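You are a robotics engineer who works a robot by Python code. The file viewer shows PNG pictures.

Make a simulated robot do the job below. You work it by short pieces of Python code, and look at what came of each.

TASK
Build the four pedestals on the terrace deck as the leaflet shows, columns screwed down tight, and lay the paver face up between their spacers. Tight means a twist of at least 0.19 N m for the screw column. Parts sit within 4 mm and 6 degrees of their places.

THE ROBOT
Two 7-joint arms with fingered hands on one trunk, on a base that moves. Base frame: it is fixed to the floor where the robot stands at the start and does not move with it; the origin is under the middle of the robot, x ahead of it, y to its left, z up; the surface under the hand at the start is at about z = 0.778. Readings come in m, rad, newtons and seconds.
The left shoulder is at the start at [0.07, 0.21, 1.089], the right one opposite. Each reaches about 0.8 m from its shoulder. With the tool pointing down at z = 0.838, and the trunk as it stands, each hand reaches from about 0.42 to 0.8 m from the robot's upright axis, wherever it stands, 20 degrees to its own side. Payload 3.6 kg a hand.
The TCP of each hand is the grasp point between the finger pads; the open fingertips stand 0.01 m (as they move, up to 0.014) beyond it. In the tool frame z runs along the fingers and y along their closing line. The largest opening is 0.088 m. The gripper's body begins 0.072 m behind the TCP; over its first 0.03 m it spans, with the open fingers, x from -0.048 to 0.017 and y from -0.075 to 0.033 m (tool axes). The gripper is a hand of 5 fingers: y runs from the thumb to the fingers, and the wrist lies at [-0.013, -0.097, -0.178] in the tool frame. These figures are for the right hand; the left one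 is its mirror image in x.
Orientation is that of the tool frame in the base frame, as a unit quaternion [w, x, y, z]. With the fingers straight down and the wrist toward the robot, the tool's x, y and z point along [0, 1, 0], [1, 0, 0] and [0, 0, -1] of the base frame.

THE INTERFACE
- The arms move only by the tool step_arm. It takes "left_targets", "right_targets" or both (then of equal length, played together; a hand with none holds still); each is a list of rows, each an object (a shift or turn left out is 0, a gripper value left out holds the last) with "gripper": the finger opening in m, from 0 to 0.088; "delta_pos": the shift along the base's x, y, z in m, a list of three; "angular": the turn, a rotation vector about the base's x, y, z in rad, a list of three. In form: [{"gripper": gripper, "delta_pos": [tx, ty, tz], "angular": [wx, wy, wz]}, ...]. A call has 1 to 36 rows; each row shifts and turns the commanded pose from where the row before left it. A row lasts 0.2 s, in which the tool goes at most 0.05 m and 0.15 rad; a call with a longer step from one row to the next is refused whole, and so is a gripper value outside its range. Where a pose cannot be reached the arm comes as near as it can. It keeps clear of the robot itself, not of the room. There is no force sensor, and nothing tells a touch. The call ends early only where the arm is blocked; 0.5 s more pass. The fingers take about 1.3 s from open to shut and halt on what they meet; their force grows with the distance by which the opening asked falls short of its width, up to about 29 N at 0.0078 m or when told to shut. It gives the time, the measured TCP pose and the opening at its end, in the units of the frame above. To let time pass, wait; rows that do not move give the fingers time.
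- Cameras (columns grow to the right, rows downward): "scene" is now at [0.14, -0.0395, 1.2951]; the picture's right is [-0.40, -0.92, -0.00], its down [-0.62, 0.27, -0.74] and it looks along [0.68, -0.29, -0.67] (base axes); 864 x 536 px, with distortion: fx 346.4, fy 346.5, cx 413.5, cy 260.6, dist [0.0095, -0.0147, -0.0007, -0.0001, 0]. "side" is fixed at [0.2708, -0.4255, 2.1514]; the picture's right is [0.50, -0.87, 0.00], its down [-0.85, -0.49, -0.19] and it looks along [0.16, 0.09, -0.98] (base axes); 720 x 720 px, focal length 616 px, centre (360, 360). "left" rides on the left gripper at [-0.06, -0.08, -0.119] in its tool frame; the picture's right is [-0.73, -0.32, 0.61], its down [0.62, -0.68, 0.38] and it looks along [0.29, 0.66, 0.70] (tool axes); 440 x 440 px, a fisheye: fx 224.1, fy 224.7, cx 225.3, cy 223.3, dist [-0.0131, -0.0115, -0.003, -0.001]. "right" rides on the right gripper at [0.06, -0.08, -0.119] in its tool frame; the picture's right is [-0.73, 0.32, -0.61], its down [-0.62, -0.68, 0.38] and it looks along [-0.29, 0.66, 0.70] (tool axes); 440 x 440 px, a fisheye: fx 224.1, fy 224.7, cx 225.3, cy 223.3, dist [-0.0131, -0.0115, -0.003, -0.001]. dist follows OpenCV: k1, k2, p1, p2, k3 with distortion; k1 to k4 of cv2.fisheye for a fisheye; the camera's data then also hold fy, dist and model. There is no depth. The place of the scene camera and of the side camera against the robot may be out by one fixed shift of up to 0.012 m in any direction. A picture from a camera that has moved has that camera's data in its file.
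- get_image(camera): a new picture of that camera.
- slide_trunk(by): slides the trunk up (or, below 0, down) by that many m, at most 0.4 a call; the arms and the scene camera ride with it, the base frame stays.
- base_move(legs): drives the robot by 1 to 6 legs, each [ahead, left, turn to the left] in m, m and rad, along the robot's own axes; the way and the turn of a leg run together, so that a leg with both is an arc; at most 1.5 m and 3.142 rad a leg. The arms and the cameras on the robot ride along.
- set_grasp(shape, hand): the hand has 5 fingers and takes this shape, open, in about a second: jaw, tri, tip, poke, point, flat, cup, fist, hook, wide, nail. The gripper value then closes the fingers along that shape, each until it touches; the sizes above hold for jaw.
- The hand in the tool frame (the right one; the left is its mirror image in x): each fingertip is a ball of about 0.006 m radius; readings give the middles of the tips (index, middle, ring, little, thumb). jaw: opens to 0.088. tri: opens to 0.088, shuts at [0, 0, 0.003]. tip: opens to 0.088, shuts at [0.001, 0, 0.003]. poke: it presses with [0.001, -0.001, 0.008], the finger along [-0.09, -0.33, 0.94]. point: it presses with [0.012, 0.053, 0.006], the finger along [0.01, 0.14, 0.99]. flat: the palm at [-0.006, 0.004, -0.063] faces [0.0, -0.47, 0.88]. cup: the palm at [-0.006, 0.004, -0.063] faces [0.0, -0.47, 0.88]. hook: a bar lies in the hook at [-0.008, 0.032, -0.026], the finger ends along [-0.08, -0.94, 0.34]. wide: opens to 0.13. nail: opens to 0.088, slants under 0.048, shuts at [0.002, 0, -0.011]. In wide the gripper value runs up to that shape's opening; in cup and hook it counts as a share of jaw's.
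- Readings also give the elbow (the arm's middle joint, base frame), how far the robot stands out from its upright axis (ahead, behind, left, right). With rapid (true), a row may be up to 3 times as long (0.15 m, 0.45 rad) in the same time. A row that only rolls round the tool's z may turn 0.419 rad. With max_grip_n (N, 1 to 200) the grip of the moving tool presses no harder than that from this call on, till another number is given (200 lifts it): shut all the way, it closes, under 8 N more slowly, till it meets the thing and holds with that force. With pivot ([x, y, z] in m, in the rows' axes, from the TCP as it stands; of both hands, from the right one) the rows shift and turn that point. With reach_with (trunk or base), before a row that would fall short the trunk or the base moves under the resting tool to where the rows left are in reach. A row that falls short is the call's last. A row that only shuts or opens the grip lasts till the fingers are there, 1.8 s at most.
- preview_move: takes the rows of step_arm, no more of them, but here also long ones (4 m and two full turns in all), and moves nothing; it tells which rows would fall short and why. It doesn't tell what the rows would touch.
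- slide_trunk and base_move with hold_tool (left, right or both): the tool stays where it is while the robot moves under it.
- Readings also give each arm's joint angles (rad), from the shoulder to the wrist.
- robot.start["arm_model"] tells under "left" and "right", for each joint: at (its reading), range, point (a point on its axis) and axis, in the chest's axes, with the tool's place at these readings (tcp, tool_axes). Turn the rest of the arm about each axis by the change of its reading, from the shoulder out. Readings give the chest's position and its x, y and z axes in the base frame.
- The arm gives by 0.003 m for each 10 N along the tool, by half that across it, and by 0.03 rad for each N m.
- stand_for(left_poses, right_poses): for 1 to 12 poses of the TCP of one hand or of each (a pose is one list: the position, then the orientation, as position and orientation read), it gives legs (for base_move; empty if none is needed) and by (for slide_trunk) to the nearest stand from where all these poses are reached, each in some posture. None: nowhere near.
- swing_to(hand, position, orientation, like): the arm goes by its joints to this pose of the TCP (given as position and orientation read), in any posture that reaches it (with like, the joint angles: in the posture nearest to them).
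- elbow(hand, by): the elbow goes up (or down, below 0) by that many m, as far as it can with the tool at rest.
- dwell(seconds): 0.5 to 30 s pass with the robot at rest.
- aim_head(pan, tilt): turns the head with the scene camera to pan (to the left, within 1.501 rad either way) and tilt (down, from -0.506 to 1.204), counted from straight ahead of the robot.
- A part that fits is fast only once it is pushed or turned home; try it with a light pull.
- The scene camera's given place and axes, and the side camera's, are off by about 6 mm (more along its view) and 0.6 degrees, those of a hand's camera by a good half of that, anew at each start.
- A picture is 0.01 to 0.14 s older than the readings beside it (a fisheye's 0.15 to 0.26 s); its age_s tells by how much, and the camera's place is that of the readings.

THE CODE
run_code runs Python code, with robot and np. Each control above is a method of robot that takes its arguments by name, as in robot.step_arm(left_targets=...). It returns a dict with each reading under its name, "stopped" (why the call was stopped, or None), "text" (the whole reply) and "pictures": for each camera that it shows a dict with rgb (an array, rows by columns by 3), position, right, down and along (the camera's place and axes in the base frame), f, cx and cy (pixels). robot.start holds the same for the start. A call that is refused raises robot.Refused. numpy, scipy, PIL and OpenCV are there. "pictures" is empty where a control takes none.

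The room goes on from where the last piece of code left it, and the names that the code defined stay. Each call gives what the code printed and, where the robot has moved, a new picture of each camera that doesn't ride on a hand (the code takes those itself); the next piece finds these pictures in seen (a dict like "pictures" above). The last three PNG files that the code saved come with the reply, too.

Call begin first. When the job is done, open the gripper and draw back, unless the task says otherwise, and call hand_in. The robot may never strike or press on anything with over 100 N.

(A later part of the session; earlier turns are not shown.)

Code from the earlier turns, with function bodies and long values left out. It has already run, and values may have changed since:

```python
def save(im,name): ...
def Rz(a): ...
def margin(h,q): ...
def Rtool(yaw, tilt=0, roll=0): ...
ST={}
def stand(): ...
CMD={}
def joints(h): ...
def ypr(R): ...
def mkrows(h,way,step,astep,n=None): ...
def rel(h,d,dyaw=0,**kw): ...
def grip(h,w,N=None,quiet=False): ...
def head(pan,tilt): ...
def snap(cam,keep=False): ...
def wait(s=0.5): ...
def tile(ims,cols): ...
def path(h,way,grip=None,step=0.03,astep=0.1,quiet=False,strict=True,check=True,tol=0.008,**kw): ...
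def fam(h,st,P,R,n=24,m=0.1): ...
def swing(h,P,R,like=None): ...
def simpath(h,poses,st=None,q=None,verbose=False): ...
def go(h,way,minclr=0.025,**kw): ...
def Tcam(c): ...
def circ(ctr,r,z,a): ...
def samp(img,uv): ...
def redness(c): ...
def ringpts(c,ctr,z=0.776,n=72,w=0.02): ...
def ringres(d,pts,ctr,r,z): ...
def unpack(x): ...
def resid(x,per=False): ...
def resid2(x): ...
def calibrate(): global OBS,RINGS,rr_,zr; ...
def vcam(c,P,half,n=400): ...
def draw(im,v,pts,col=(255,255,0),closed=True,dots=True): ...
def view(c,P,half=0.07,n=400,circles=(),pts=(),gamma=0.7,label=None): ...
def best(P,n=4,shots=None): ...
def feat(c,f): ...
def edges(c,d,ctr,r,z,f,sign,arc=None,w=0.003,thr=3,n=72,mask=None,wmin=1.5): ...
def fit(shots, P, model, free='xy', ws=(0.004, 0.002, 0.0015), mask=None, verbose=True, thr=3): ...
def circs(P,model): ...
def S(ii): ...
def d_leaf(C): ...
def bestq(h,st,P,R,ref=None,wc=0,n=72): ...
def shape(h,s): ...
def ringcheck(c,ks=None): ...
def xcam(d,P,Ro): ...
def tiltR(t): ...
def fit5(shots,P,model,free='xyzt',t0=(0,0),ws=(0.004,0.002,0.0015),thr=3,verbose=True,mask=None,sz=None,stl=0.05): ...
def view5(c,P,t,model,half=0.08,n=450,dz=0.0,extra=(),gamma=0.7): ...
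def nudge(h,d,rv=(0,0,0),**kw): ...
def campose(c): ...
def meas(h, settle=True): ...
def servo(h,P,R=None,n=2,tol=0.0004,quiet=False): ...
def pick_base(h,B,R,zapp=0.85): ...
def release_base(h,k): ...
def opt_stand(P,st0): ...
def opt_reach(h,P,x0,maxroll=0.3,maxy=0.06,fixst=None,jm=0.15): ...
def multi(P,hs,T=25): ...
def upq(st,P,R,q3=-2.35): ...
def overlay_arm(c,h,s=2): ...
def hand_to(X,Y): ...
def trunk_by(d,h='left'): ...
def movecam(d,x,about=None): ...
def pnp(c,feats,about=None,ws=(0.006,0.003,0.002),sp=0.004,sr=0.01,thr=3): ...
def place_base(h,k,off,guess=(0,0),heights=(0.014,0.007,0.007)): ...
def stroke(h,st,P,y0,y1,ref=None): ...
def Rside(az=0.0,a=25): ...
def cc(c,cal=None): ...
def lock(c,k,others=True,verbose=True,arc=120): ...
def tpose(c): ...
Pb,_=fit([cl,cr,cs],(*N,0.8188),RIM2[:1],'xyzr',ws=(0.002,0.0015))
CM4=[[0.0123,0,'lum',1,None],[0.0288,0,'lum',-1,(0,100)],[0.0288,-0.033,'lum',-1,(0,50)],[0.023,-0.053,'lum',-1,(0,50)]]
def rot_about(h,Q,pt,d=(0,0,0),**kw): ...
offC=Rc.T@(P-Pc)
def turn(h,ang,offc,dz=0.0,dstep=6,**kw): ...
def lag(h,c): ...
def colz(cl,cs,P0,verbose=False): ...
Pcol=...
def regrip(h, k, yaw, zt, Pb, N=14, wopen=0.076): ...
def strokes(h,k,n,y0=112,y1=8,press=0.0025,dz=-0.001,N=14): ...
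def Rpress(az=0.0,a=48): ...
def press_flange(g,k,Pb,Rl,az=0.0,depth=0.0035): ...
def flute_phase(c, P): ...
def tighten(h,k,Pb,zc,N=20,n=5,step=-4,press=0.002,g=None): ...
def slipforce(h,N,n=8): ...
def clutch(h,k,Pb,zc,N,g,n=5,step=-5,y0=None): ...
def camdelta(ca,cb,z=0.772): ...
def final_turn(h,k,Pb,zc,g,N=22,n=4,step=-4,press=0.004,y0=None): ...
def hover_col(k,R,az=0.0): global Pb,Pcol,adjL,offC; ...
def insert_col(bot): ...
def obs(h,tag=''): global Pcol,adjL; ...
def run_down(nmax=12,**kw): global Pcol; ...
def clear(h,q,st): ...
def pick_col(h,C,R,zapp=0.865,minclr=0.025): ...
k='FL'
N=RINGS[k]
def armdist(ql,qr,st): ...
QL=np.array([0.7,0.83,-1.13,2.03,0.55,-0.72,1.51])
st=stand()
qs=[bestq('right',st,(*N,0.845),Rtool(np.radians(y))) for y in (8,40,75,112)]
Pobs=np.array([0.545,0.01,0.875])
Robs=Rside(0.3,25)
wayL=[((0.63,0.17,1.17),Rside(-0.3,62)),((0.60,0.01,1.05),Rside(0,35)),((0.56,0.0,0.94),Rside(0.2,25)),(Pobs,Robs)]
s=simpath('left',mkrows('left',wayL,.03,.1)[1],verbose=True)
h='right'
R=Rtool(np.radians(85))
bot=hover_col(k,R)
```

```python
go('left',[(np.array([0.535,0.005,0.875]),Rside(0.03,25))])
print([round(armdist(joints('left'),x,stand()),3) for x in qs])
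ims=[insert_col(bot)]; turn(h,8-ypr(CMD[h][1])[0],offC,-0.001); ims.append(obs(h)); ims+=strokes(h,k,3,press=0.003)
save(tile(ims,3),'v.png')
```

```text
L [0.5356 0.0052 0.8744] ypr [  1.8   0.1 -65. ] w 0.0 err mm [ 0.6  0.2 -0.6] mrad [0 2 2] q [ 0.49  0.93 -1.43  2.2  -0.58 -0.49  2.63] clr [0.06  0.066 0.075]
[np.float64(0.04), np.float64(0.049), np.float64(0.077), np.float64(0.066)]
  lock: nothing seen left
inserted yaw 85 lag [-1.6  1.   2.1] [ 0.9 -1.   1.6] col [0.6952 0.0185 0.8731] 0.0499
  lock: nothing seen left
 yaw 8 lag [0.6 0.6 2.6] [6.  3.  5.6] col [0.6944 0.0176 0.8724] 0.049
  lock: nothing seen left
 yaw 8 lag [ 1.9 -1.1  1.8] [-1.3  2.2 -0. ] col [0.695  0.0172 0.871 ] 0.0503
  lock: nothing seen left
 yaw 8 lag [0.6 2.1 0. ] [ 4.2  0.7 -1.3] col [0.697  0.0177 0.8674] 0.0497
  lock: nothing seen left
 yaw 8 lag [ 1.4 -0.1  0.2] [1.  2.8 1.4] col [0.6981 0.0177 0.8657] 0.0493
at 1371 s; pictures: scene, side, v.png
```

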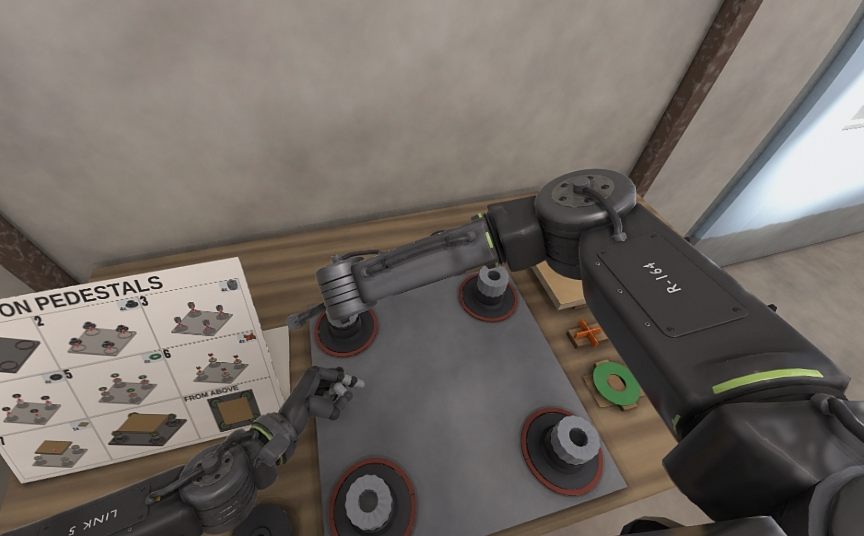

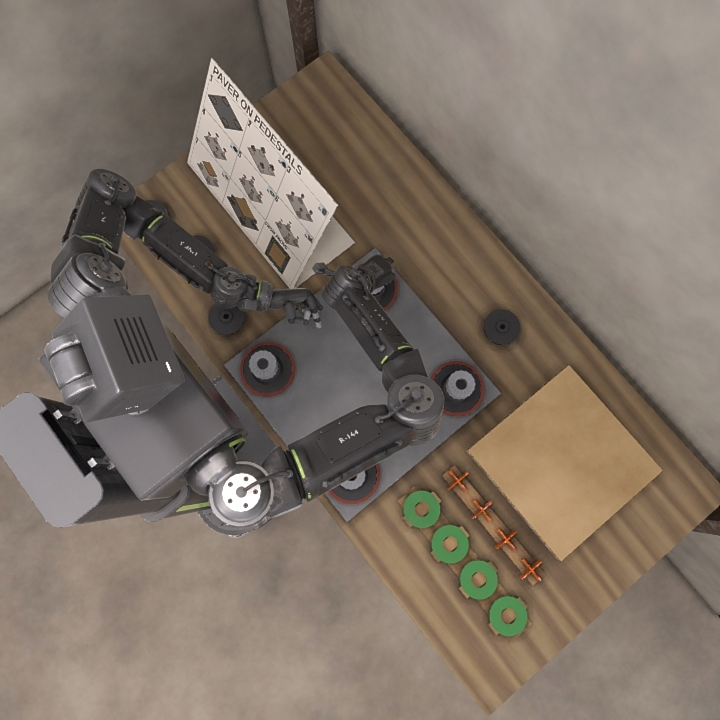

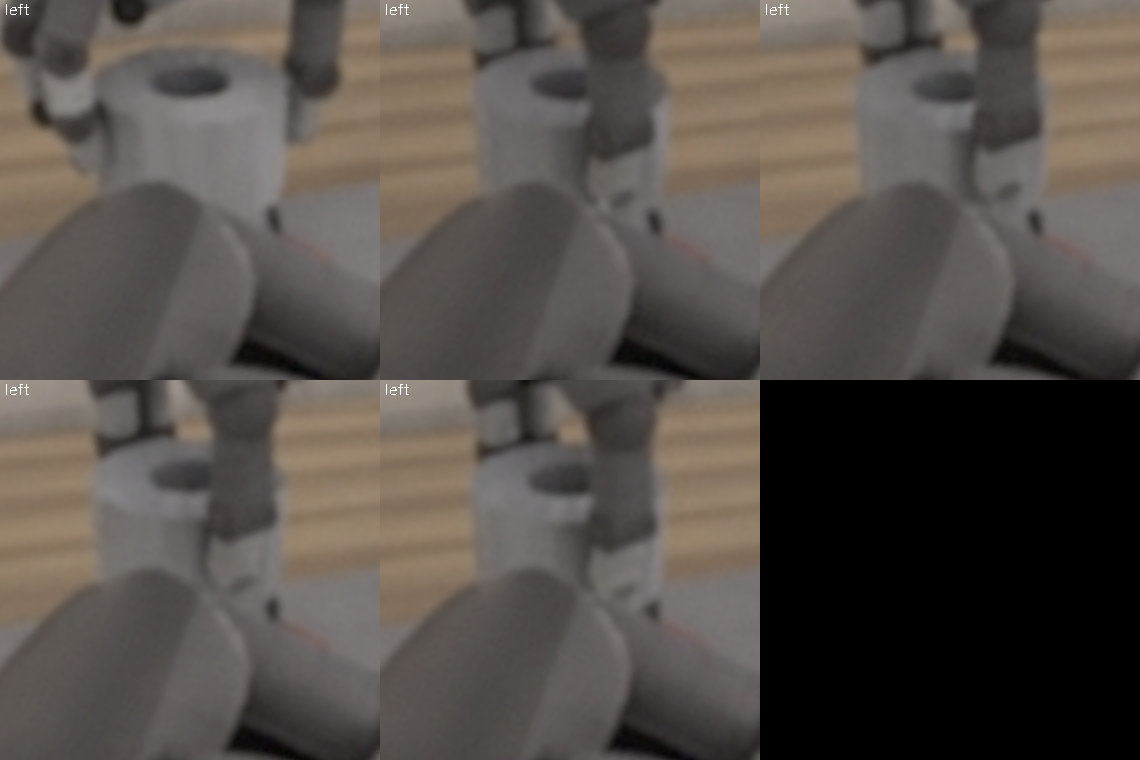

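```python
Pn=np.array([0.535,0.015,0.87]); Rn=Rside(0.45,40)
s=simpath('left',mkrows('left',[(Pn,Rn)],.03,.1)[1]); print(s,[round(armdist(s[2],x,stand()),3) for x in qs+[joints('right')]])
go('left',[(Pn,Rn)])
save(obs(h),'v.png')
```

```text
(array([0.0626, 0.0519, 0.0771]), np.float64(0.13386928812991195), array([ 0.4396,  0.7368, -1.4536,  2.3574, -0.4535, -1.2799,  2.3898])) [np.float64(0.047), np.float64(0.053), np.float64(0.096), np.float64(0.081), np.float64(0.053)]
L [0.5361 0.0153 0.8692] ypr [ 25.7  -0.2 -50. ] w 0.0 err mm [ 1.1  0.3 -0.8] mrad [ 1 -2 -2] q [ 0.44  0.74 -1.46  2.35 -0.46 -1.28  2.4 ] clr [0.062 0.053 0.087]
 yaw 8 lag [ 1.3 -0.2  0.2] [0.8 3.  0.8] col [0.6976 0.0173 0.8649] 0.0493
at 1373 s; pictures: scene, side, v.png
```

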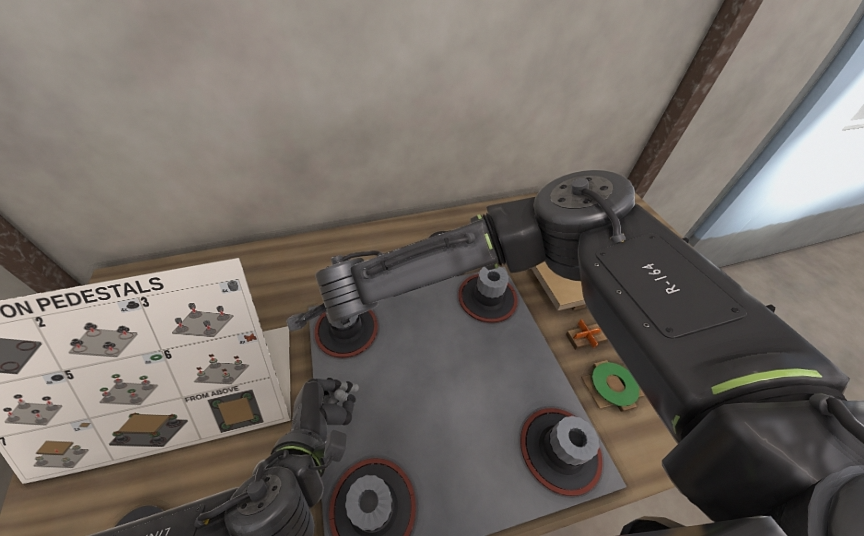

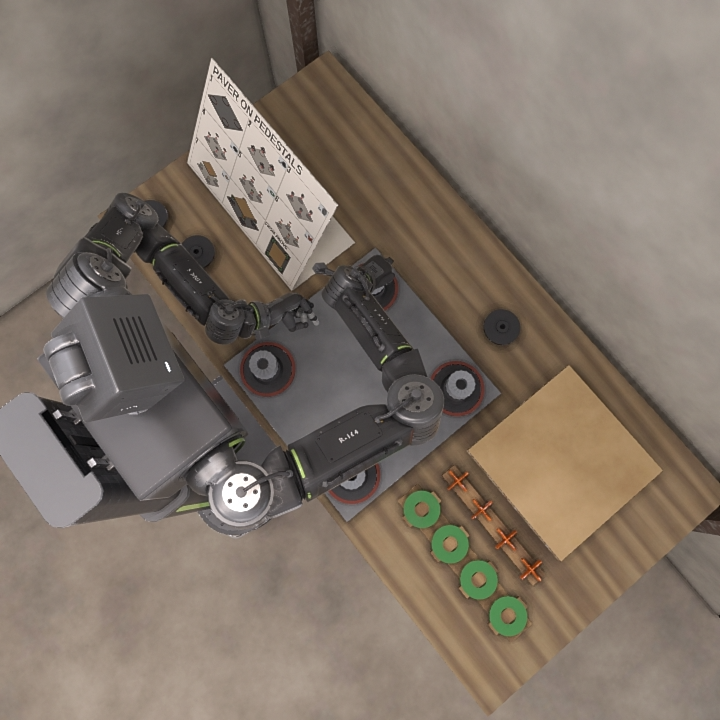

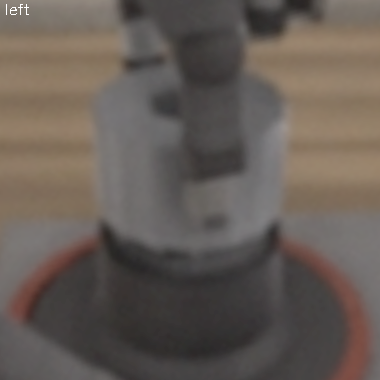

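```python
ims=strokes(h,k,3,press=0.003)
rel(h,(0,0,0.002),quiet=True,check=False); grip(h,0.076,14)
final_turn('right',k,Pb,Pcol[2],'left',n=3,N=26,press=0.006,y0=92)
```

```text
yaw 8 lag [0.3 1.4 0.6] [-5.3  1.9 -1.6] col [0.6972 0.0172 0.8642] 0.0493
 yaw 8 lag [ 0.9  1.6 -0.2] [-1.4  3.   4.6] col [0.6978 0.0171 0.8626] 0.0501
 yaw 8 lag [ 1.3 -1.1  0.9] [4.5 1.9 3.6] col [0.6972 0.0172 0.8619] 0.0498
R [0.6982 0.0167 0.8486] ypr [8.  0.  0.2] w 0.0767 err mm [ 1.5 -1.  -0.7] mrad [0 4 4] q [ 1.35  0.31 -1.86  1.67  0.62 -1.14  1.57] clr [0.063 0.12  0.099]
0 yaw 92 lag [0.4 1.2 4.2] [ 3.7 -2.3 -3.4] column turned 0.0 holder lag [ 0.8 -1.1  0.2] [-0.0021, 0.0004, 0.0026]
1 yaw 88 lag [-0.4  1.1  4.4] [ 9.2 -5.9 -1.3] column turned -1.4 holder lag [ 0.9 -0.8  0.3] [-0.0021, 0.0004, 0.0026]
2 yaw 84 lag [0.2 1.3 3.5] [ 7.5 -6.3 -2.1] column turned -7.2 holder lag [ 0.8 -0.8  0.4] [-0.0021, 0.0004, 0.0026]
3 yaw 80 lag [-0.5  0.9  2.8] [ 5.4 -1.7  2. ] column turned -10.9 holder lag [ 0.8 -0.8  0.3] [-0.0021, 0.0004, 0.0026]
  hand moved mm/mrad [ 0.9 -0.6 -5.3 -3.2  6.  -0. ] sd yaw 0.5 n 71
released: lag [ 0.2  0.3 -0.8] [ 4.3 -0.9  0.3] twist ~ 0.0 N m
at 1432 s; pictures: scene, side, v.png
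```

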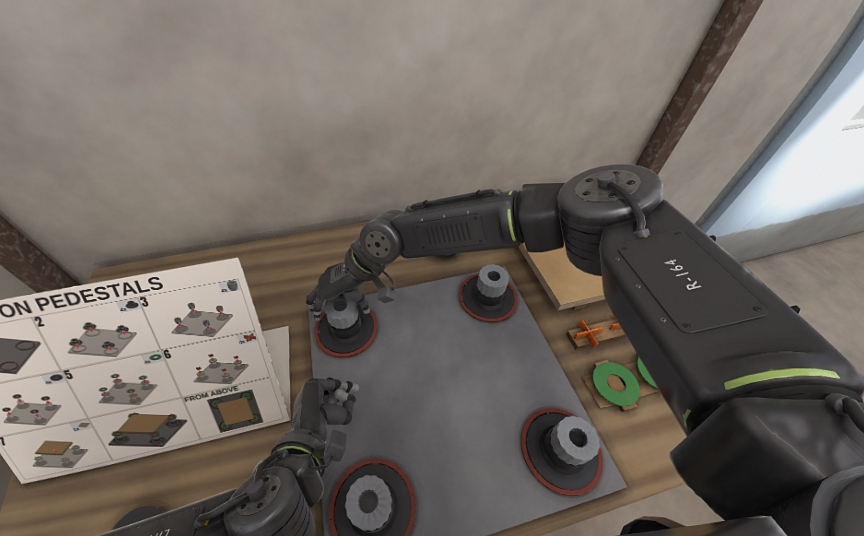

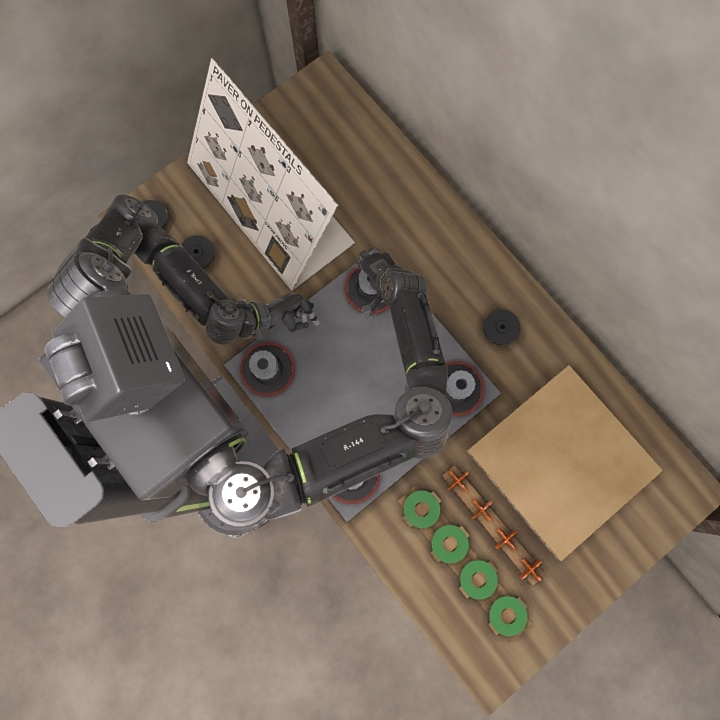

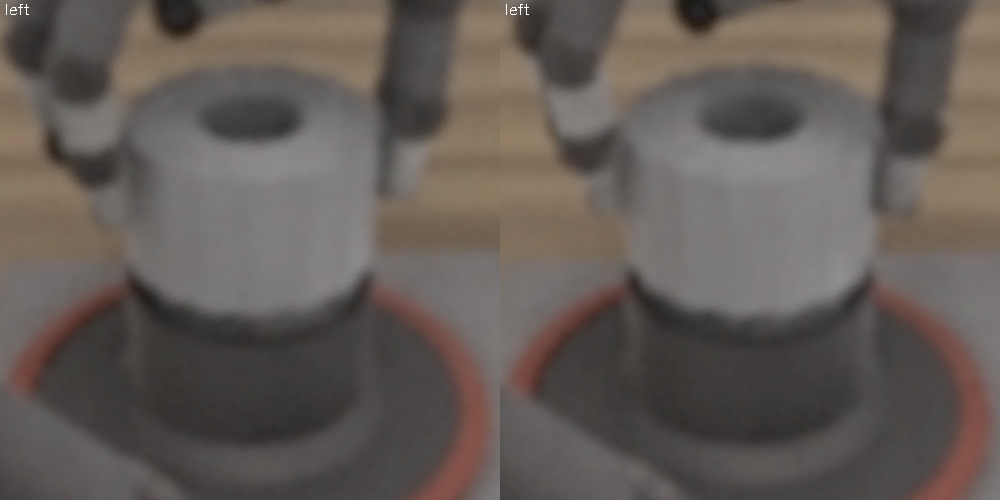

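```python
run_down()
print(Pcol)
```

```text
yaw 8 lag [-0.2  0.5  1.9] [0.4 1.2 3.5] col [0.6985 0.018  0.8601] 0.0483
 yaw 8 lag [0.7 0.8 1.7] [ 3.8 -1.2 -1.1] col [0.6976 0.017  0.8596] 0.0476
 yaw 8 lag [1.3 0.7 1.4] [ 3.8  1.3 -0.6] col [0.6976 0.0173 0.8581] 0.0481
 yaw 8 lag [-0.5  1.7 -0. ] [ 2.6 -0.5 -1.5] col [0.6954 0.0168 0.8582] 0.0491
 yaw 8 lag [1.9 3.4 1.7] [-1.   0.8  2.4] col [0.699  0.0176 0.8556] 0.0499
 yaw 8 lag [ 1.1 -1.   0.4] [ 3.1  7.3 -1. ] col [0.6983 0.0176 0.8545] 0.0501
[0.6983 0.0176 0.8545]
at 1514 s; pictures: scene, side, v.png
```

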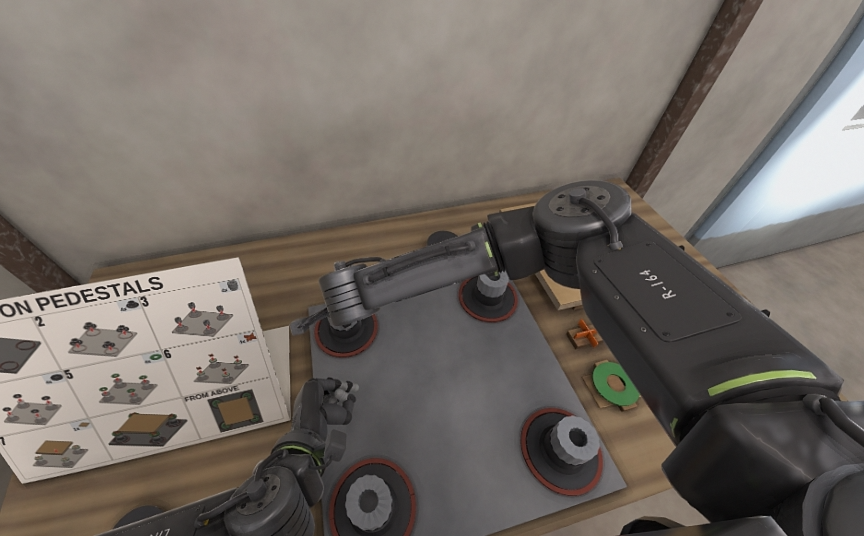

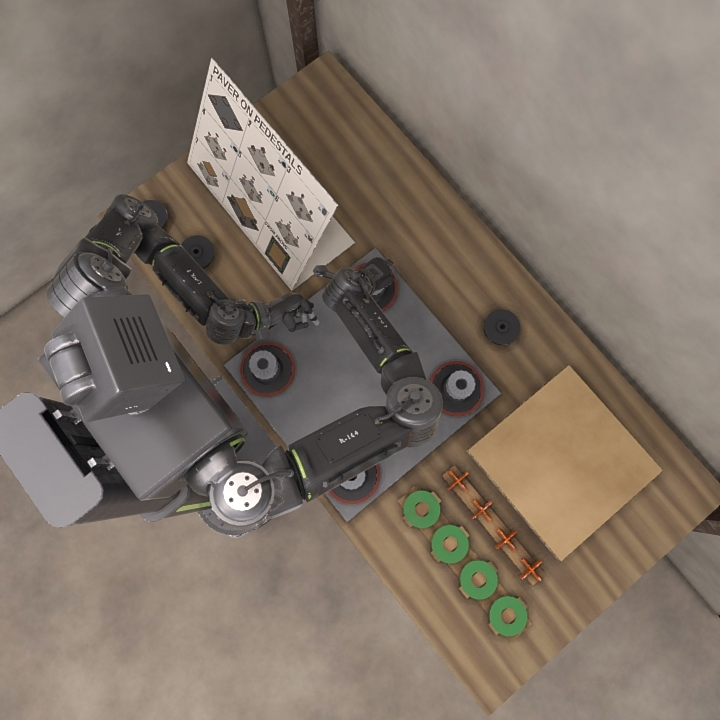

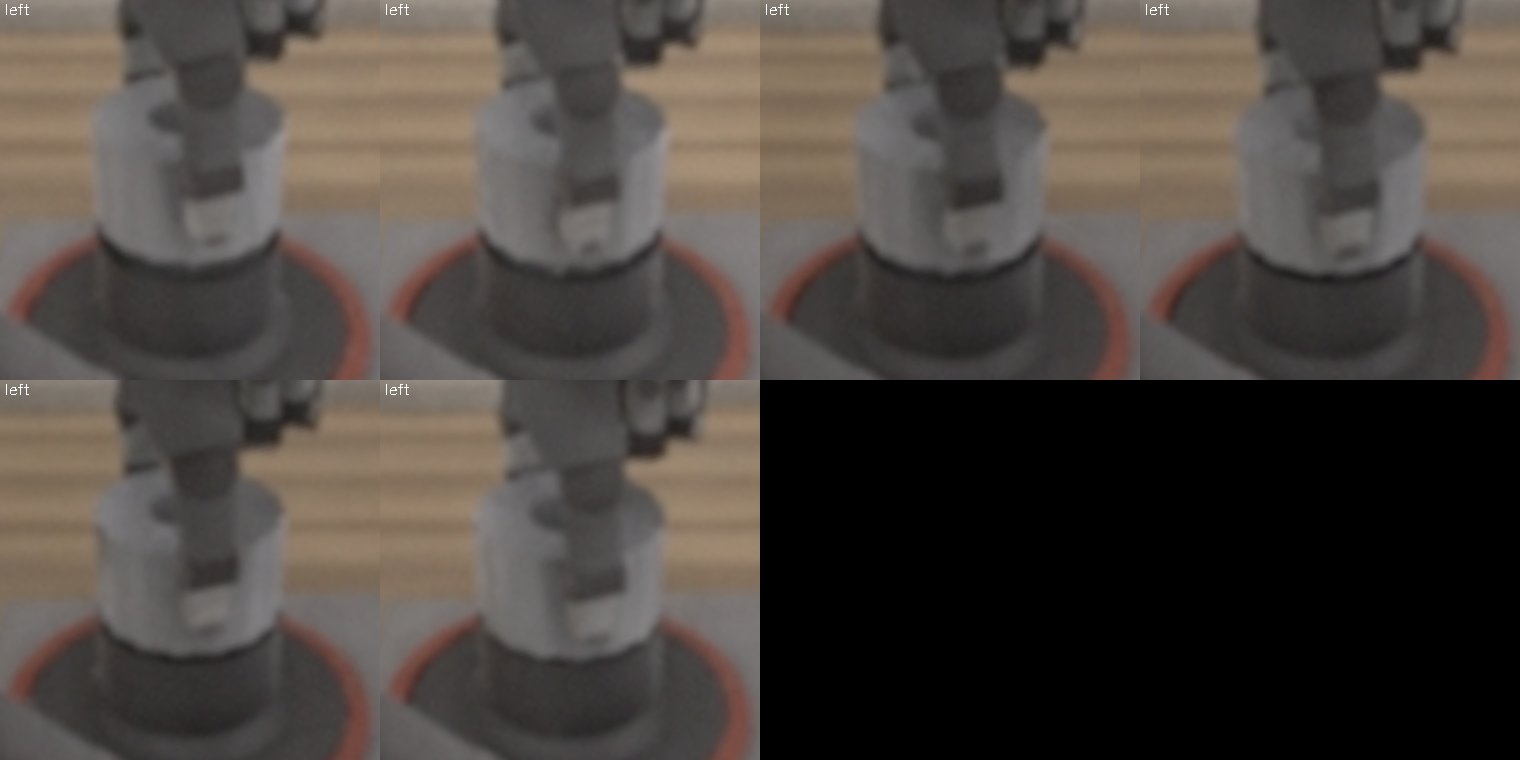

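```python
Pcol[2]=0.8545
ims=strokes(h,k,2,press=0.003,dz=-0.0003)
Pb[:2]=[0.6977,0.0176]
rel(h,(0,0,0.002),quiet=True,check=False); grip(h,0.076,14)
final_turn('right',k,Pb,0.8545,'left',n=4,N=28,press=0.0075,y0=92)
```

```text
yaw 8 lag [2.3 2.4 0.7] [3.1 0.1 9.2] col [0.6988 0.0166 0.8535] 0.0489
 yaw 8 lag [0.9 0.  0.8] [0.2 2.2 8.2] col [0.6969 0.0178 0.8539] 0.0487
R [0.6971 0.0174 0.8399] ypr [ 8.3  0.3 -0. ] w 0.0769 err mm [ 0.7  0.1 -0.6] mrad [-2  6  6] q [ 1.34  0.3  -1.88  1.66  0.62 -1.13  1.57] clr [0.06  0.111 0.089]
0 yaw 92 lag [1.  1.  5.3] [ 4.6 -3.  -3.3] column turned 0.0 holder lag [-0.3 -1.5 -0. ] [-0.0021, 0.0004, 0.0026]
1 yaw 88 lag [-0.7  0.7  6. ] [ 6.4 -6.7  4.8] column turned -0.0 holder lag [-0.3 -1.2  0.2] [-0.0021, 0.0004, 0.0026]
2 yaw 84 lag [0.4 0.9 5.5] [ 9.  -5.2  8.2] column turned -7.4 holder lag [-0.1 -1.2  0.1] [-0.0021, 0.0004, 0.0026]
3 yaw 80 lag [0.1 0.9 5.7] [ 6.3 -6.2  4.7] column turned -11.7 holder lag [ 0.  -1.2  0. ] [-0.0021, 0.0004, 0.0026]
4 yaw 76 lag [1.1 0.8 5.5] [ 9.1 -7.3  7.8] column turned -14.4 holder lag [-0.2 -1.3  0.1] [-0.0021, 0.0004, 0.0026]
  hand moved mm/mrad [ 1.1 -0.4 -1.5 -9.2  3.2 -6.7] sd yaw 0.5 n 68
released: lag [ 0.9 -0.2 -0.3] [ 6.4 -1.   1.6] twist ~ 0.22 N m
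at 1561 s; pictures: scene, side, v.png
```

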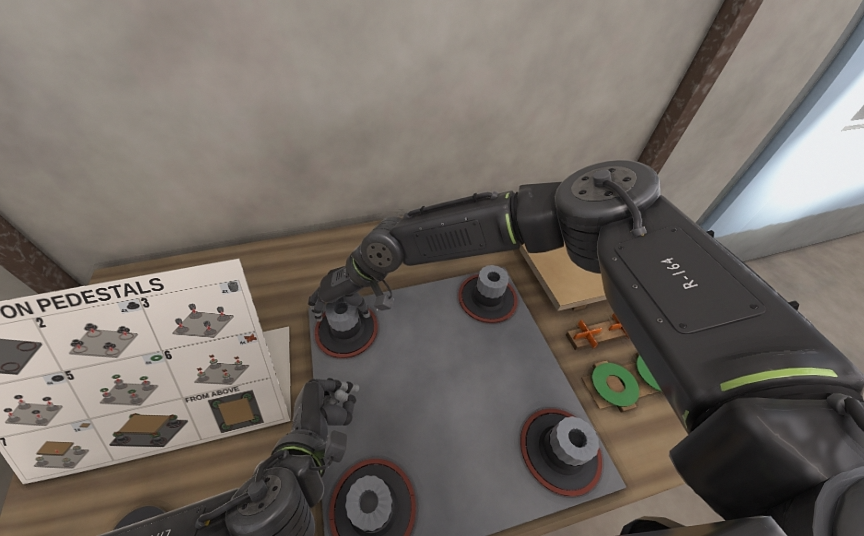

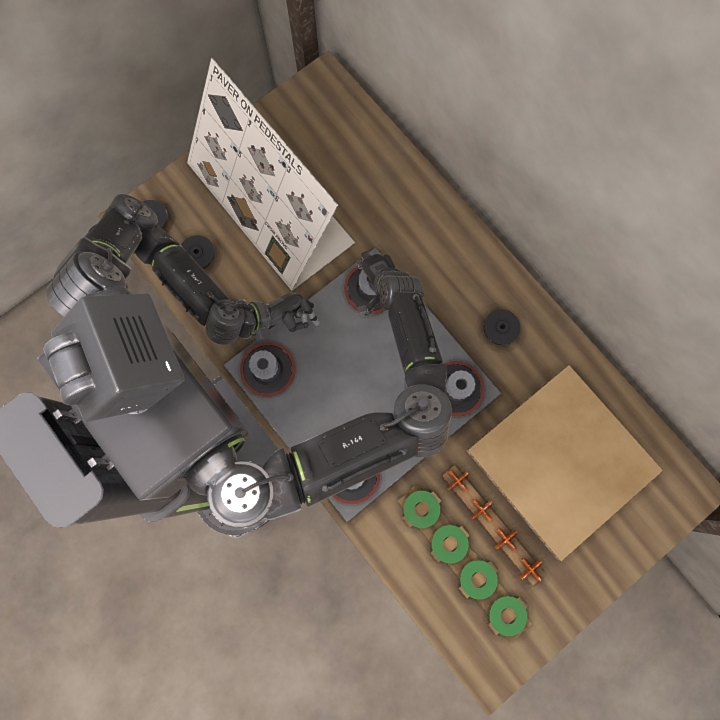

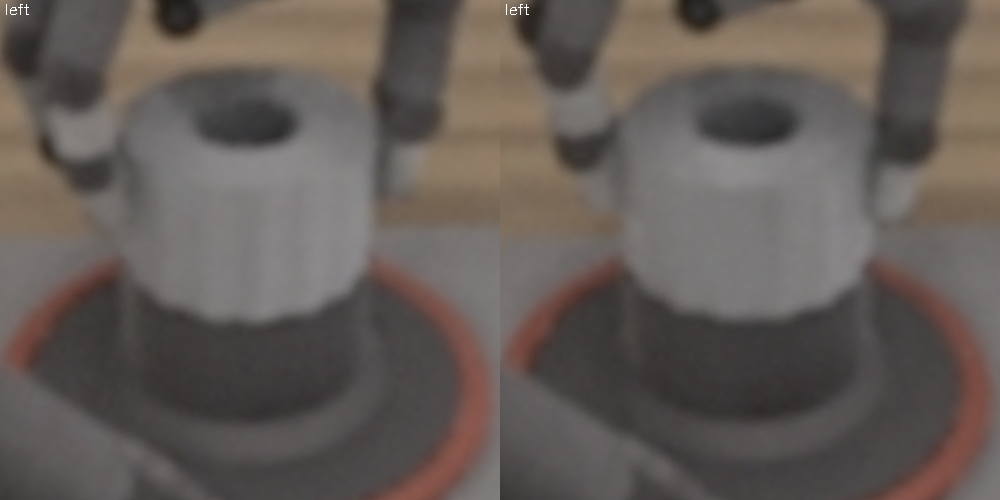

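```python
rel(h,(0,0,0.06),step=0.015)
st=stand()
def RpressR(az=0.0,a=48): return Rtool(az,0,np.radians(90-a))
Ptp=np.array([Pb[0],Pb[1]-0.045,0.792])
for az in (0,0.3):
  for a in (42,48):
    u=Rz(az)@np.array([0,-1.,0]); Ptp=np.array([Pb[0],Pb[1],0.792])+u*0.045
    qr=bestq('right',st,Ptp,RpressR(az,a),ref=QL,wc=10)
    print('right',az,a,np.round(qr,2),round(margin('right',qr),2),np.round(clear('right',qr,st),3))
    for y in (0,-15,-30,-40):
        ql=bestq('left',st,(*Pb[:2],0.8435),Rtool(np.radians(y)),wc=10)
        print('   left',y,np.round(ql,2),round(margin('left',ql),2),np.round(clear('left',ql,st),3),round(armdist(ql,qr,st),3))
# for comparison: the arrangement used at FR
s0=(0.213,-0.2,0,1.198); qa=bestq('left',s0,(0.698,-0.242,0.792),Rpress(),ref=QL); print([round(armdist(qa,bestq('right',s0,(0.698,-0.287,0.8435),Rtool(np.radians(y))),s0),3) for y in (92,72)])
```

```text
R [0.6979 0.0173 0.8972] ypr [76.2 -0.1 -0.2] w 0.0756 err mm [ 1.4 -0.6  0.3] mrad [ 6 -4  0] q [ 1.57  0.4  -1.98  1.52  1.84 -0.54 -0.4 ] clr [0.051 0.169 0.148]
right 0 42 [ 0.64  0.64 -1.24  1.57  0.51 -0.32  1.45] 0.95 [0.165 0.055 0.01 ]
   left 0 [ 1.57  0.26 -2.17  1.72  0.72 -1.06  1.89] 0.35 [0.063 0.114 0.093] 0.002
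   left -15 [ 1.48  0.39 -2.05  1.74  0.64 -0.94  1.57] 0.47 [0.047 0.114 0.093] 0.021
   left -30 [ 1.23  0.51 -1.71  1.72  0.66 -0.9   1.01] 0.52 [0.026 0.114 0.093] 0.043
   left -40 [ 1.02  0.53 -1.42  1.69  0.75 -0.92  0.57] 0.5 [0.01  0.114 0.093] 0.038
right 0 48 [ 0.65  0.63 -1.24  1.61  0.46 -0.45  1.46] 0.91 [0.164 0.07  0.016]
   left 0 [ 1.57  0.26 -2.17  1.72  0.72 -1.06  1.89] 0.35 [0.063 0.114 0.093] -0.009
   left -15 [ 1.48  0.39 -2.05  1.74  0.64 -0.94  1.57] 0.47 [0.047 0.114 0.093] 0.007
   left -30 [ 1.23  0.51 -1.71  1.72  0.66 -0.9   1.01] 0.52 [0.026 0.114 0.093] 0.03
   left -40 [ 1.02  0.53 -1.42  1.69  0.75 -0.92  0.57] 0.5 [0.01  0.114 0.093] 0.033
right 0.3 42 [ 1.18  0.55 -1.98  1.31  0.33  0.18  1.99] 0.59 [0.151 0.013 0.01 ]
   left 0 [ 1.57  0.26 -2.17  1.72  0.72 -1.06  1.89] 0.35 [0.063 0.114 0.093] 0.024
   left -15 [ 1.48  0.39 -2.05  1.74  0.64 -0.94  1.57] 0.47 [0.047 0.114 0.093] 0.041
   left -30 [ 1.23  0.51 -1.71  1.72  0.66 -0.9   1.01] 0.52 [0.026 0.114 0.093] 0.034
   left -40 [ 1.02  0.53 -1.42  1.69  0.75 -0.92  0.57] 0.5 [0.01  0.114 0.093] 0.028
right 0.3 48 [ 0.59  0.5  -0.95  1.37  1.31 -0.59  0.29] 0.82 [0.149 0.032 0.016]
   left 0 [ 1.57  0.26 -2.17  1.72  0.72 -1.06  1.89] 0.35 [0.063 0.114 0.093] 0.01
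   left -15 [ 1.48  0.39 -2.05  1.74  0.64 -0.94  1.57] 0.47 [0.047 0.114 0.093] 0.034
   left -30 [ 1.23  0.51 -1.71  1.72  0.66 -0.9   1.01] 0.52 [0.026 0.114 0.093] 0.029
   left -40 [ 1.02  0.53 -1.42  1.69  0.75 -0.92  0.57] 0.5 [0.01  0.114 0.093] 0.022
[np.float64(0.006), np.float64(0.014)]
at 1563 s; pictures: scene, side
```

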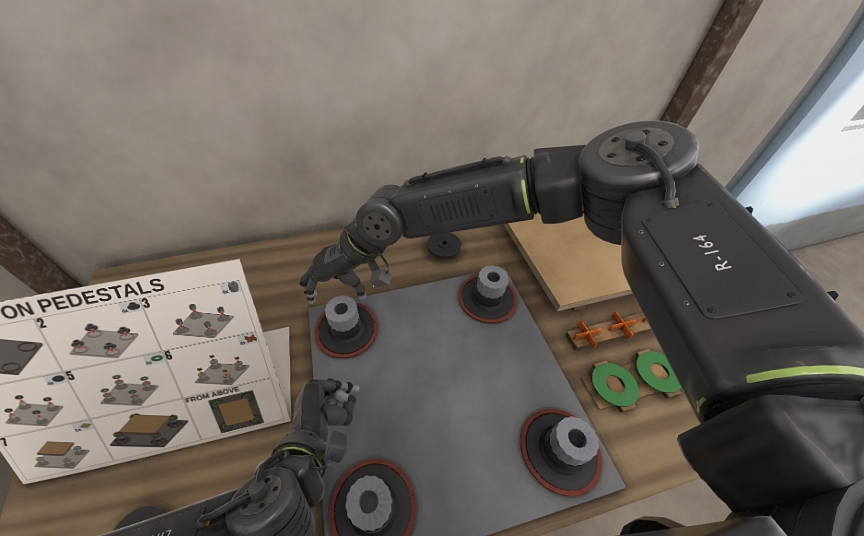

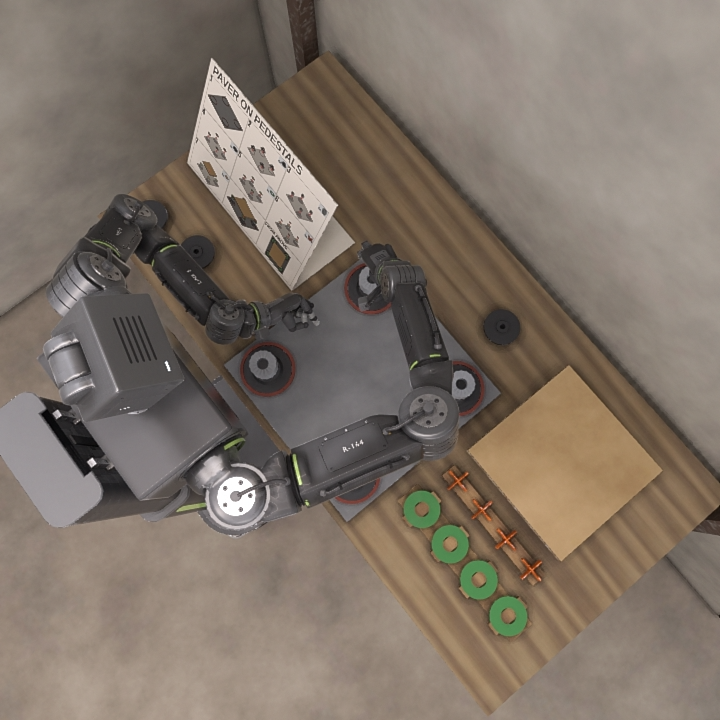

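```python
Rr=RpressR(0.1,46)
go('right',[((0.70,-0.05,0.93),Rtool(np.radians(55))),((0.70,-0.12,0.93),Rtool(np.radians(15),0,0.3)),((0.70,-0.10,0.90),Rr)])
shape('right','tip'); grip('right',0.0,29); print(np.round(np.array(ST['right_fingertips'])@Rr.T,4))
wayL=[((0.56,0.01,0.93),Rside(0.2,50)),((0.62,0.015,0.94),Rside(-0.1,75)),((Pb[0]-0.01,Pb[1],0.92),Rtool(np.radians(-14)))]
print(simpath('left',mkrows('left',wayL,.03,.1)[1],verbose=True))
```

```text
R [ 0.7011 -0.1034  0.8998] ypr [ 5.5  0.1 44. ] w 0.0756 err mm [ 1.1 -3.4 -0.2] mrad [ 0  2 -3] q [ 1.32  0.95 -1.83  1.83  0.87 -0.23  1.5 ] clr [0.236 0.097 0.123]
right tip [[-0.0002, 0.0479, 0.0033], [-0.0068, -0.0028, -0.0358], [-0.0203, -0.0056, -0.0471], [-0.0313, -0.0077, -0.0523], [0.0001, -0.05, 0.0012]] 0.081
R [ 0.7017 -0.1012  0.9019] ypr [ 5.4  0.1 43.9] w 0.0001 err mm [ 1.7 -1.2  1.9] mrad [-1  1 -6] q [ 1.32  0.95 -1.83  1.83  0.86 -0.24  1.5 ] clr [0.235 0.098 0.124]
[[-0.0199 -0.006   0.0127]
 [ 0.0073 -0.0356  0.0253]
 [ 0.0004 -0.0527  0.0241]
 [ 0.0016 -0.0637  0.0202]
 [ 0.0166 -0.0049  0.004 ]]
[0.541 0.014 0.885] [ 0.51  0.75 -1.43  2.39 -0.33 -1.28  2.3 ] [0.065 0.073 0.103]
[0.548 0.012 0.9  ] [ 0.58  0.76 -1.41  2.42 -0.19 -1.28  2.21] [0.068 0.094 0.121]
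[0.554 0.011 0.915] [ 0.66  0.76 -1.38  2.44 -0.05 -1.29  2.12] [0.071 0.116 0.138]
[0.56 0.01 0.93] [ 0.73  0.77 -1.36  2.45  0.1  -1.29  2.04] [0.074 0.137 0.156]
[0.57  0.011 0.932] [ 0.79  0.75 -1.34  2.42  0.2  -1.3   1.94] [0.072 0.148 0.161]
[0.58  0.012 0.933] [ 0.83  0.73 -1.33  2.39  0.29 -1.32  1.84] [0.071 0.159 0.166]
[0.59  0.012 0.935] [ 0.88  0.71 -1.31  2.35  0.37 -1.34  1.74] [0.07  0.17  0.171]
[0.6   0.013 0.937] [ 0.92  0.68 -1.3   2.3   0.44 -1.36  1.64] [0.068 0.181 0.175]
[0.61  0.014 0.938] [ 0.96  0.65 -1.29  2.25  0.51 -1.39  1.54] [0.066 0.192 0.18 ]
[0.62  0.015 0.94 ] [ 1.03  0.63 -1.32  2.2   0.57 -1.4   1.47] [0.065 0.203 0.184]
[0.643 0.016 0.933] [ 1.08  0.59 -1.36  2.11  0.6  -1.38  1.37] [0.061 0.21  0.179]
[0.665 0.017 0.927] [ 1.12  0.55 -1.39  2.    0.62 -1.37  1.26] [0.062 0.2   0.175]
[0.688 0.018 0.92 ] [ 1.16  0.5  -1.42  1.9   0.63 -1.36  1.16] [0.059 0.191 0.169]
(array([0.0594, 0.0729, 0.1034]), np.float64(0.016919441044664918), array([ 1.1589,  0.5035, -1.4158,  1.8974,  0.6305, -1.3559,  1.1558]))
at 1574 s; pictures: scene, side
```

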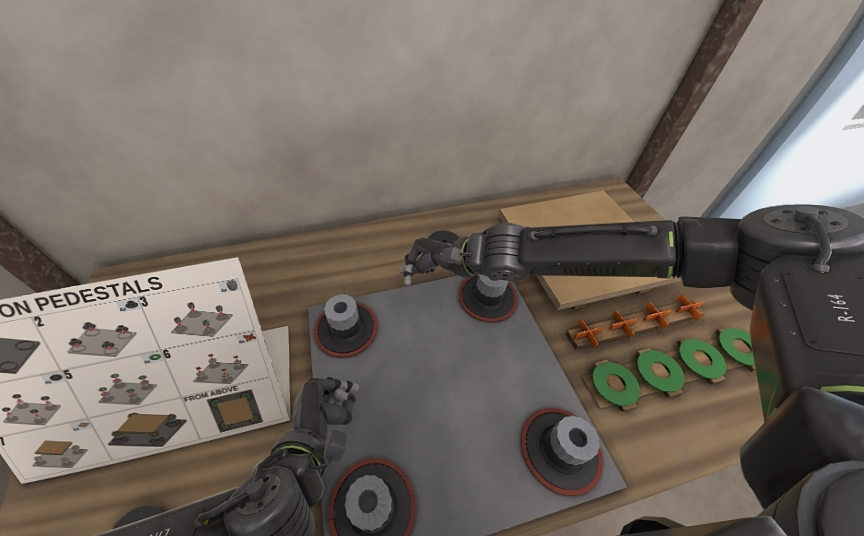

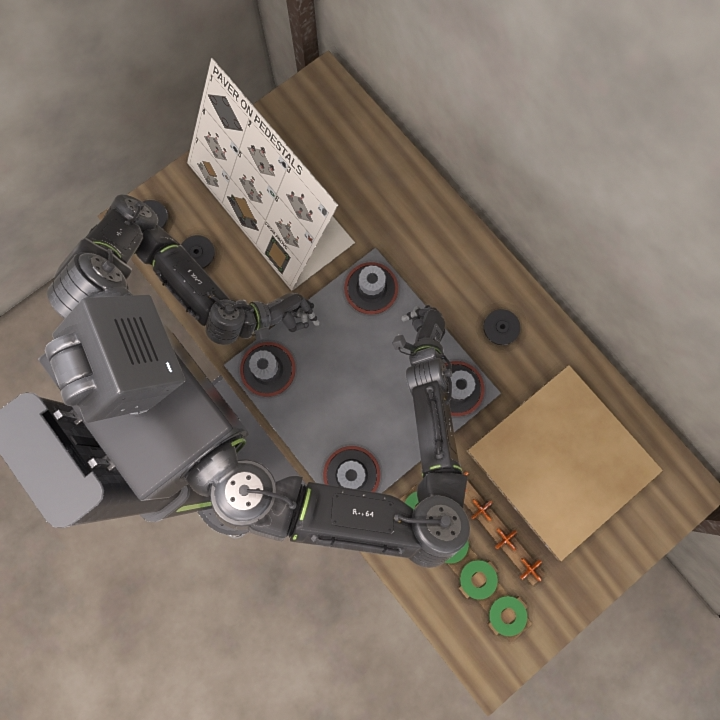

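```python
grip('right',0.06,14); shape('right','poke'); grip('right',0.0,200); print(ST['right_fingertips'])
for w_ in wayL[:2]: go('left',[w_])
shape('left','tri'); grip('left',0.076,14)
go('left',[wayL[2]])
c=lock(meas('left'),k); Pc_,Rc_=tpose(c); e=np.array([Pb[0],Pb[1],0.875])-Pc_
go('left',[(CMD['left'][0]+e,Rtool(np.radians(-14)))],step=0.015)
cl=lock(meas('left'),k); cr=lock(meas('right'),k); P,t=fit5([cl,cr],np.array([Pb[0],Pb[1],0.8545]),CM4)
save(tile([view5(c_,P,t,CM4,n=500,half=0.08,dz=-0.02) for c_ in (cl,cr)],2),'v.png')
```

```text
R [ 0.7016 -0.1011  0.9019] ypr [ 5.4  0.1 43.9] w 0.058 err mm [ 1.6 -1.1  1.9] mrad [-1  1 -6] q [ 1.32  0.95 -1.83  1.83  0.86 -0.24  1.5 ] clr [0.235 0.098 0.124]
right poke [[0.0009, 0.0036, 0.0037], [-0.0076, -0.0024, -0.0369], [-0.0204, -0.0069, -0.0422], [-0.0333, -0.008, -0.047], [0.009, 0.0002, -0.0334]] 0.0
R [ 0.7017 -0.1012  0.9019] ypr [ 5.4  0.1 43.9] w 0.0 err mm [ 1.7 -1.2  1.9] mrad [-1  1 -6] q [ 1.32  0.95 -1.83  1.83  0.86 -0.24  1.5 ] clr [0.235 0.098 0.124]
[[0.0018, 0.0008, 0.0027], [-0.0069, -0.0027, -0.04], [-0.0217, -0.0056, -0.0455], [-0.031, -0.0069, -0.0522], [0.0053, -0.0015, -0.0344]]
L [0.5626 0.0098 0.9304] ypr [ 11.7  -0.1 -40.1] w 0.0 err mm [ 2.6 -0.2  0.4] mrad [-1 -2  5] q [ 0.73  0.77 -1.37  2.45  0.08 -1.29  2.05] clr [0.074 0.136 0.155]
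L [0.6219 0.0149 0.941 ] ypr [ -5.6  -0.3 -14.9] w 0.0 err mm [ 1.9 -0.1  1. ] mrad [ 2 -5  1] q [ 1.21  0.65 -1.52  2.2   0.6  -1.31  1.6 ] clr [0.064 0.203 0.184]
left tri [[-0.0058, 0.0472, 0.0026], [0.0076, 0.0467, 0.0033], [0.0205, -0.0049, -0.0463], [0.0304, -0.0064, -0.0513], [0.0007, -0.0473, 0.0018]] 0.0809
L [0.6219 0.0149 0.9406] ypr [ -5.6  -0.3 -14.9] w 0.0788 err mm [ 1.9 -0.1  0.6] mrad [ 2 -5  1] q [ 1.21  0.65 -1.52  2.2   0.6  -1.31  1.6 ] clr [0.064 0.203 0.184]
L [0.6894 0.0161 0.9196] ypr [-14.   -0.2  -0.2] w 0.0789 err mm [ 1.7 -1.5 -0.4] mrad [-4 -2 -1] q [ 1.36  0.51 -1.65  1.9   0.7  -1.24  1.31] clr [0.059 0.192 0.171]
  lock left [-0.6  1.3  0.7 -1.1  0.5 -0.1] [43, 24, 26]
L [0.6977 0.0175 0.8722] ypr [-14.   -0.   -0.2] w 0.0789 err mm [-0.1  1.  -1.9] mrad [-3  0 -1] q [ 1.29  0.48 -1.71  1.8   0.62 -1.15  1.33] clr [0.054 0.144 0.124]
  lock left [ 0.5  1.   0.9 -1.7  0.3 -1.1] [44, 24, 25]
  lock right [ 0.8  0.1 -0.9 -0.4  0.5  1.1] [48, 24, 19]
  P [0.6988 0.0183 0.8542] tilt deg [0.1 0.3] n 250 inl 213 med 0.2
at 1587 s; pictures: scene, side, v.png
```

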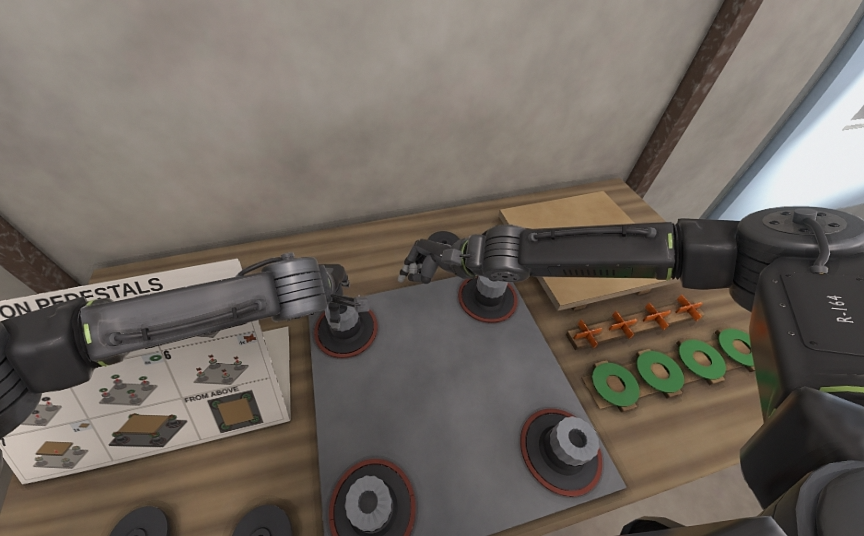

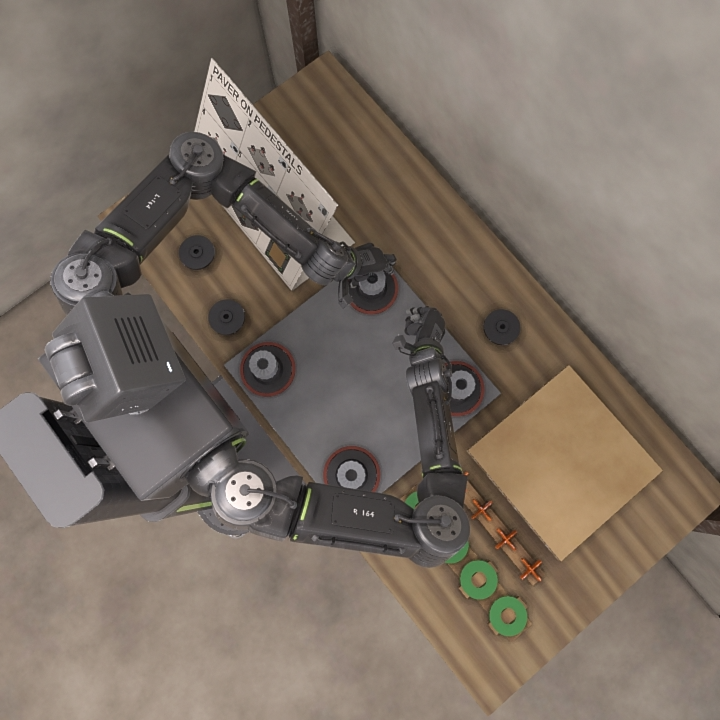

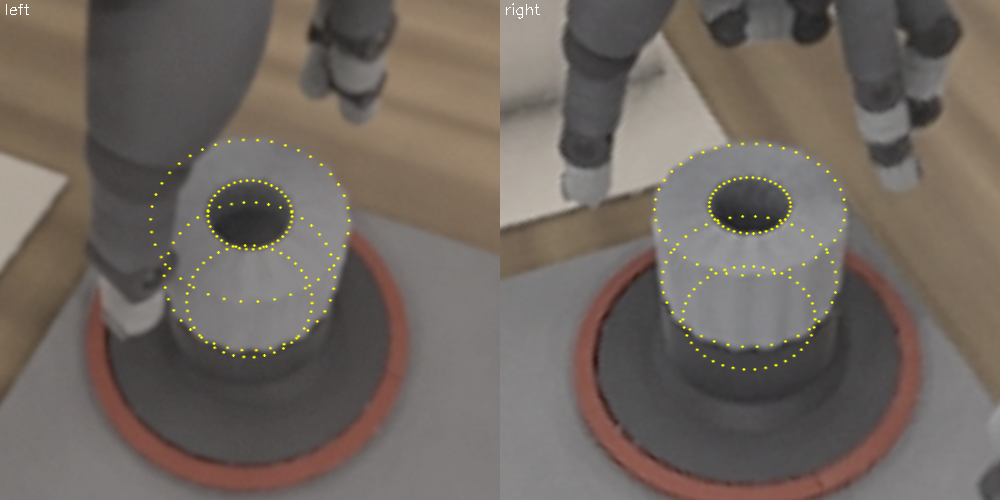

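```python
Pb[:2]=P[:2]
e=np.array([Pb[0],Pb[1],0.8435])-tpose(cl)[0]; go('left',[(CMD['left'][0]+e,None)],step=0.012)
tipR=np.array(ST['right_fingertips'][0]); u=Rz(0.1)@np.array([0,-1.,0]); Ptip=np.array([Pb[0],Pb[1],0.7895])+u*0.045
go('right',[(Ptip+u*0.05+[0,0,.06]-Rr@tipR,Rr),(Ptip+u*0.02+[0,0,.025]-Rr@tipR,Rr)])
print('arms',armdist(joints('left'),joints('right'),stand()))
press_flange('right',k,Pb,Rr,az=0.1,depth=0.003)
final_turn('left',k,Pb,0.8545,'right',n=4,step=-3,N=24,press=0.004)
```

```text
L [0.6978 0.0168 0.8439] ypr [-14.    0.1   0.1] w 0.0789 err mm [-0.9 -0.7  1.1] mrad [ 3  2 -3] q [ 1.23  0.47 -1.72  1.75  0.56 -1.1   1.34] clr [0.047 0.116 0.095]
R [ 0.7043 -0.0496  0.8159] ypr [ 6.   0.1 44. ] w 0.0 err mm [-0.6  0.1  0.7] mrad [-1  2  5] q [ 0.99  0.73 -1.61  1.6   0.62 -0.24  1.55] clr [0.18  0.05  0.039]
arms 0.029230246728753902
  tip to go [-0.4  1.3 -6.9]
  press lag [0.6 1.8 2.4] [ 2.2 -3.2  0.4] tip [0.0019, -0.0011, 0.0022]
0 yaw -14 lag [-0.5  0.   3. ] [ 1.9  0.5 -2.8] column turned 0.0 holder lag [-0.9  0.9  2.2] [0.0029, 0.0003, 0.0022]
1 yaw -17 lag [-0.8  1.5  4. ] [ 0.7 -0.9  2.1] column turned 0.1 holder lag [-0.8 -0.5  2.1] [0.0019, 0.0018, 0.0025]
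2 yaw -20 lag [0.1 2.2 3.6] [ 1.4 -1.   9.4] column turned -0.6 holder lag [-0.5  0.1  1.8] [0.0014, 0.0004, 0.0023]
3 yaw -23 lag [0.2 2.  3.5] [ 1.9 -2.1 10.3] column turned -6.8 holder lag [-0.   2.2  0.4] [0.0029, -0.0065, -0.0001]
4 yaw -26 lag [0.7 1.  2.7] [ 2.7 -3.1 10. ] column turned -10.2 holder lag [0.1 2.  0.5] [0.0026, -0.0053, -0.0004]
  hand moved mm/mrad [ -3.1  -0.1  -1.8   5.1 -11.3  -8.8] sd yaw 0.8 n 33
released: lag [ 0.3  0.7 -0. ] [ 1.1 -1.6 -3.6] twist ~ 0.29 N m
at 1607 s; pictures: scene, side, v.png
```

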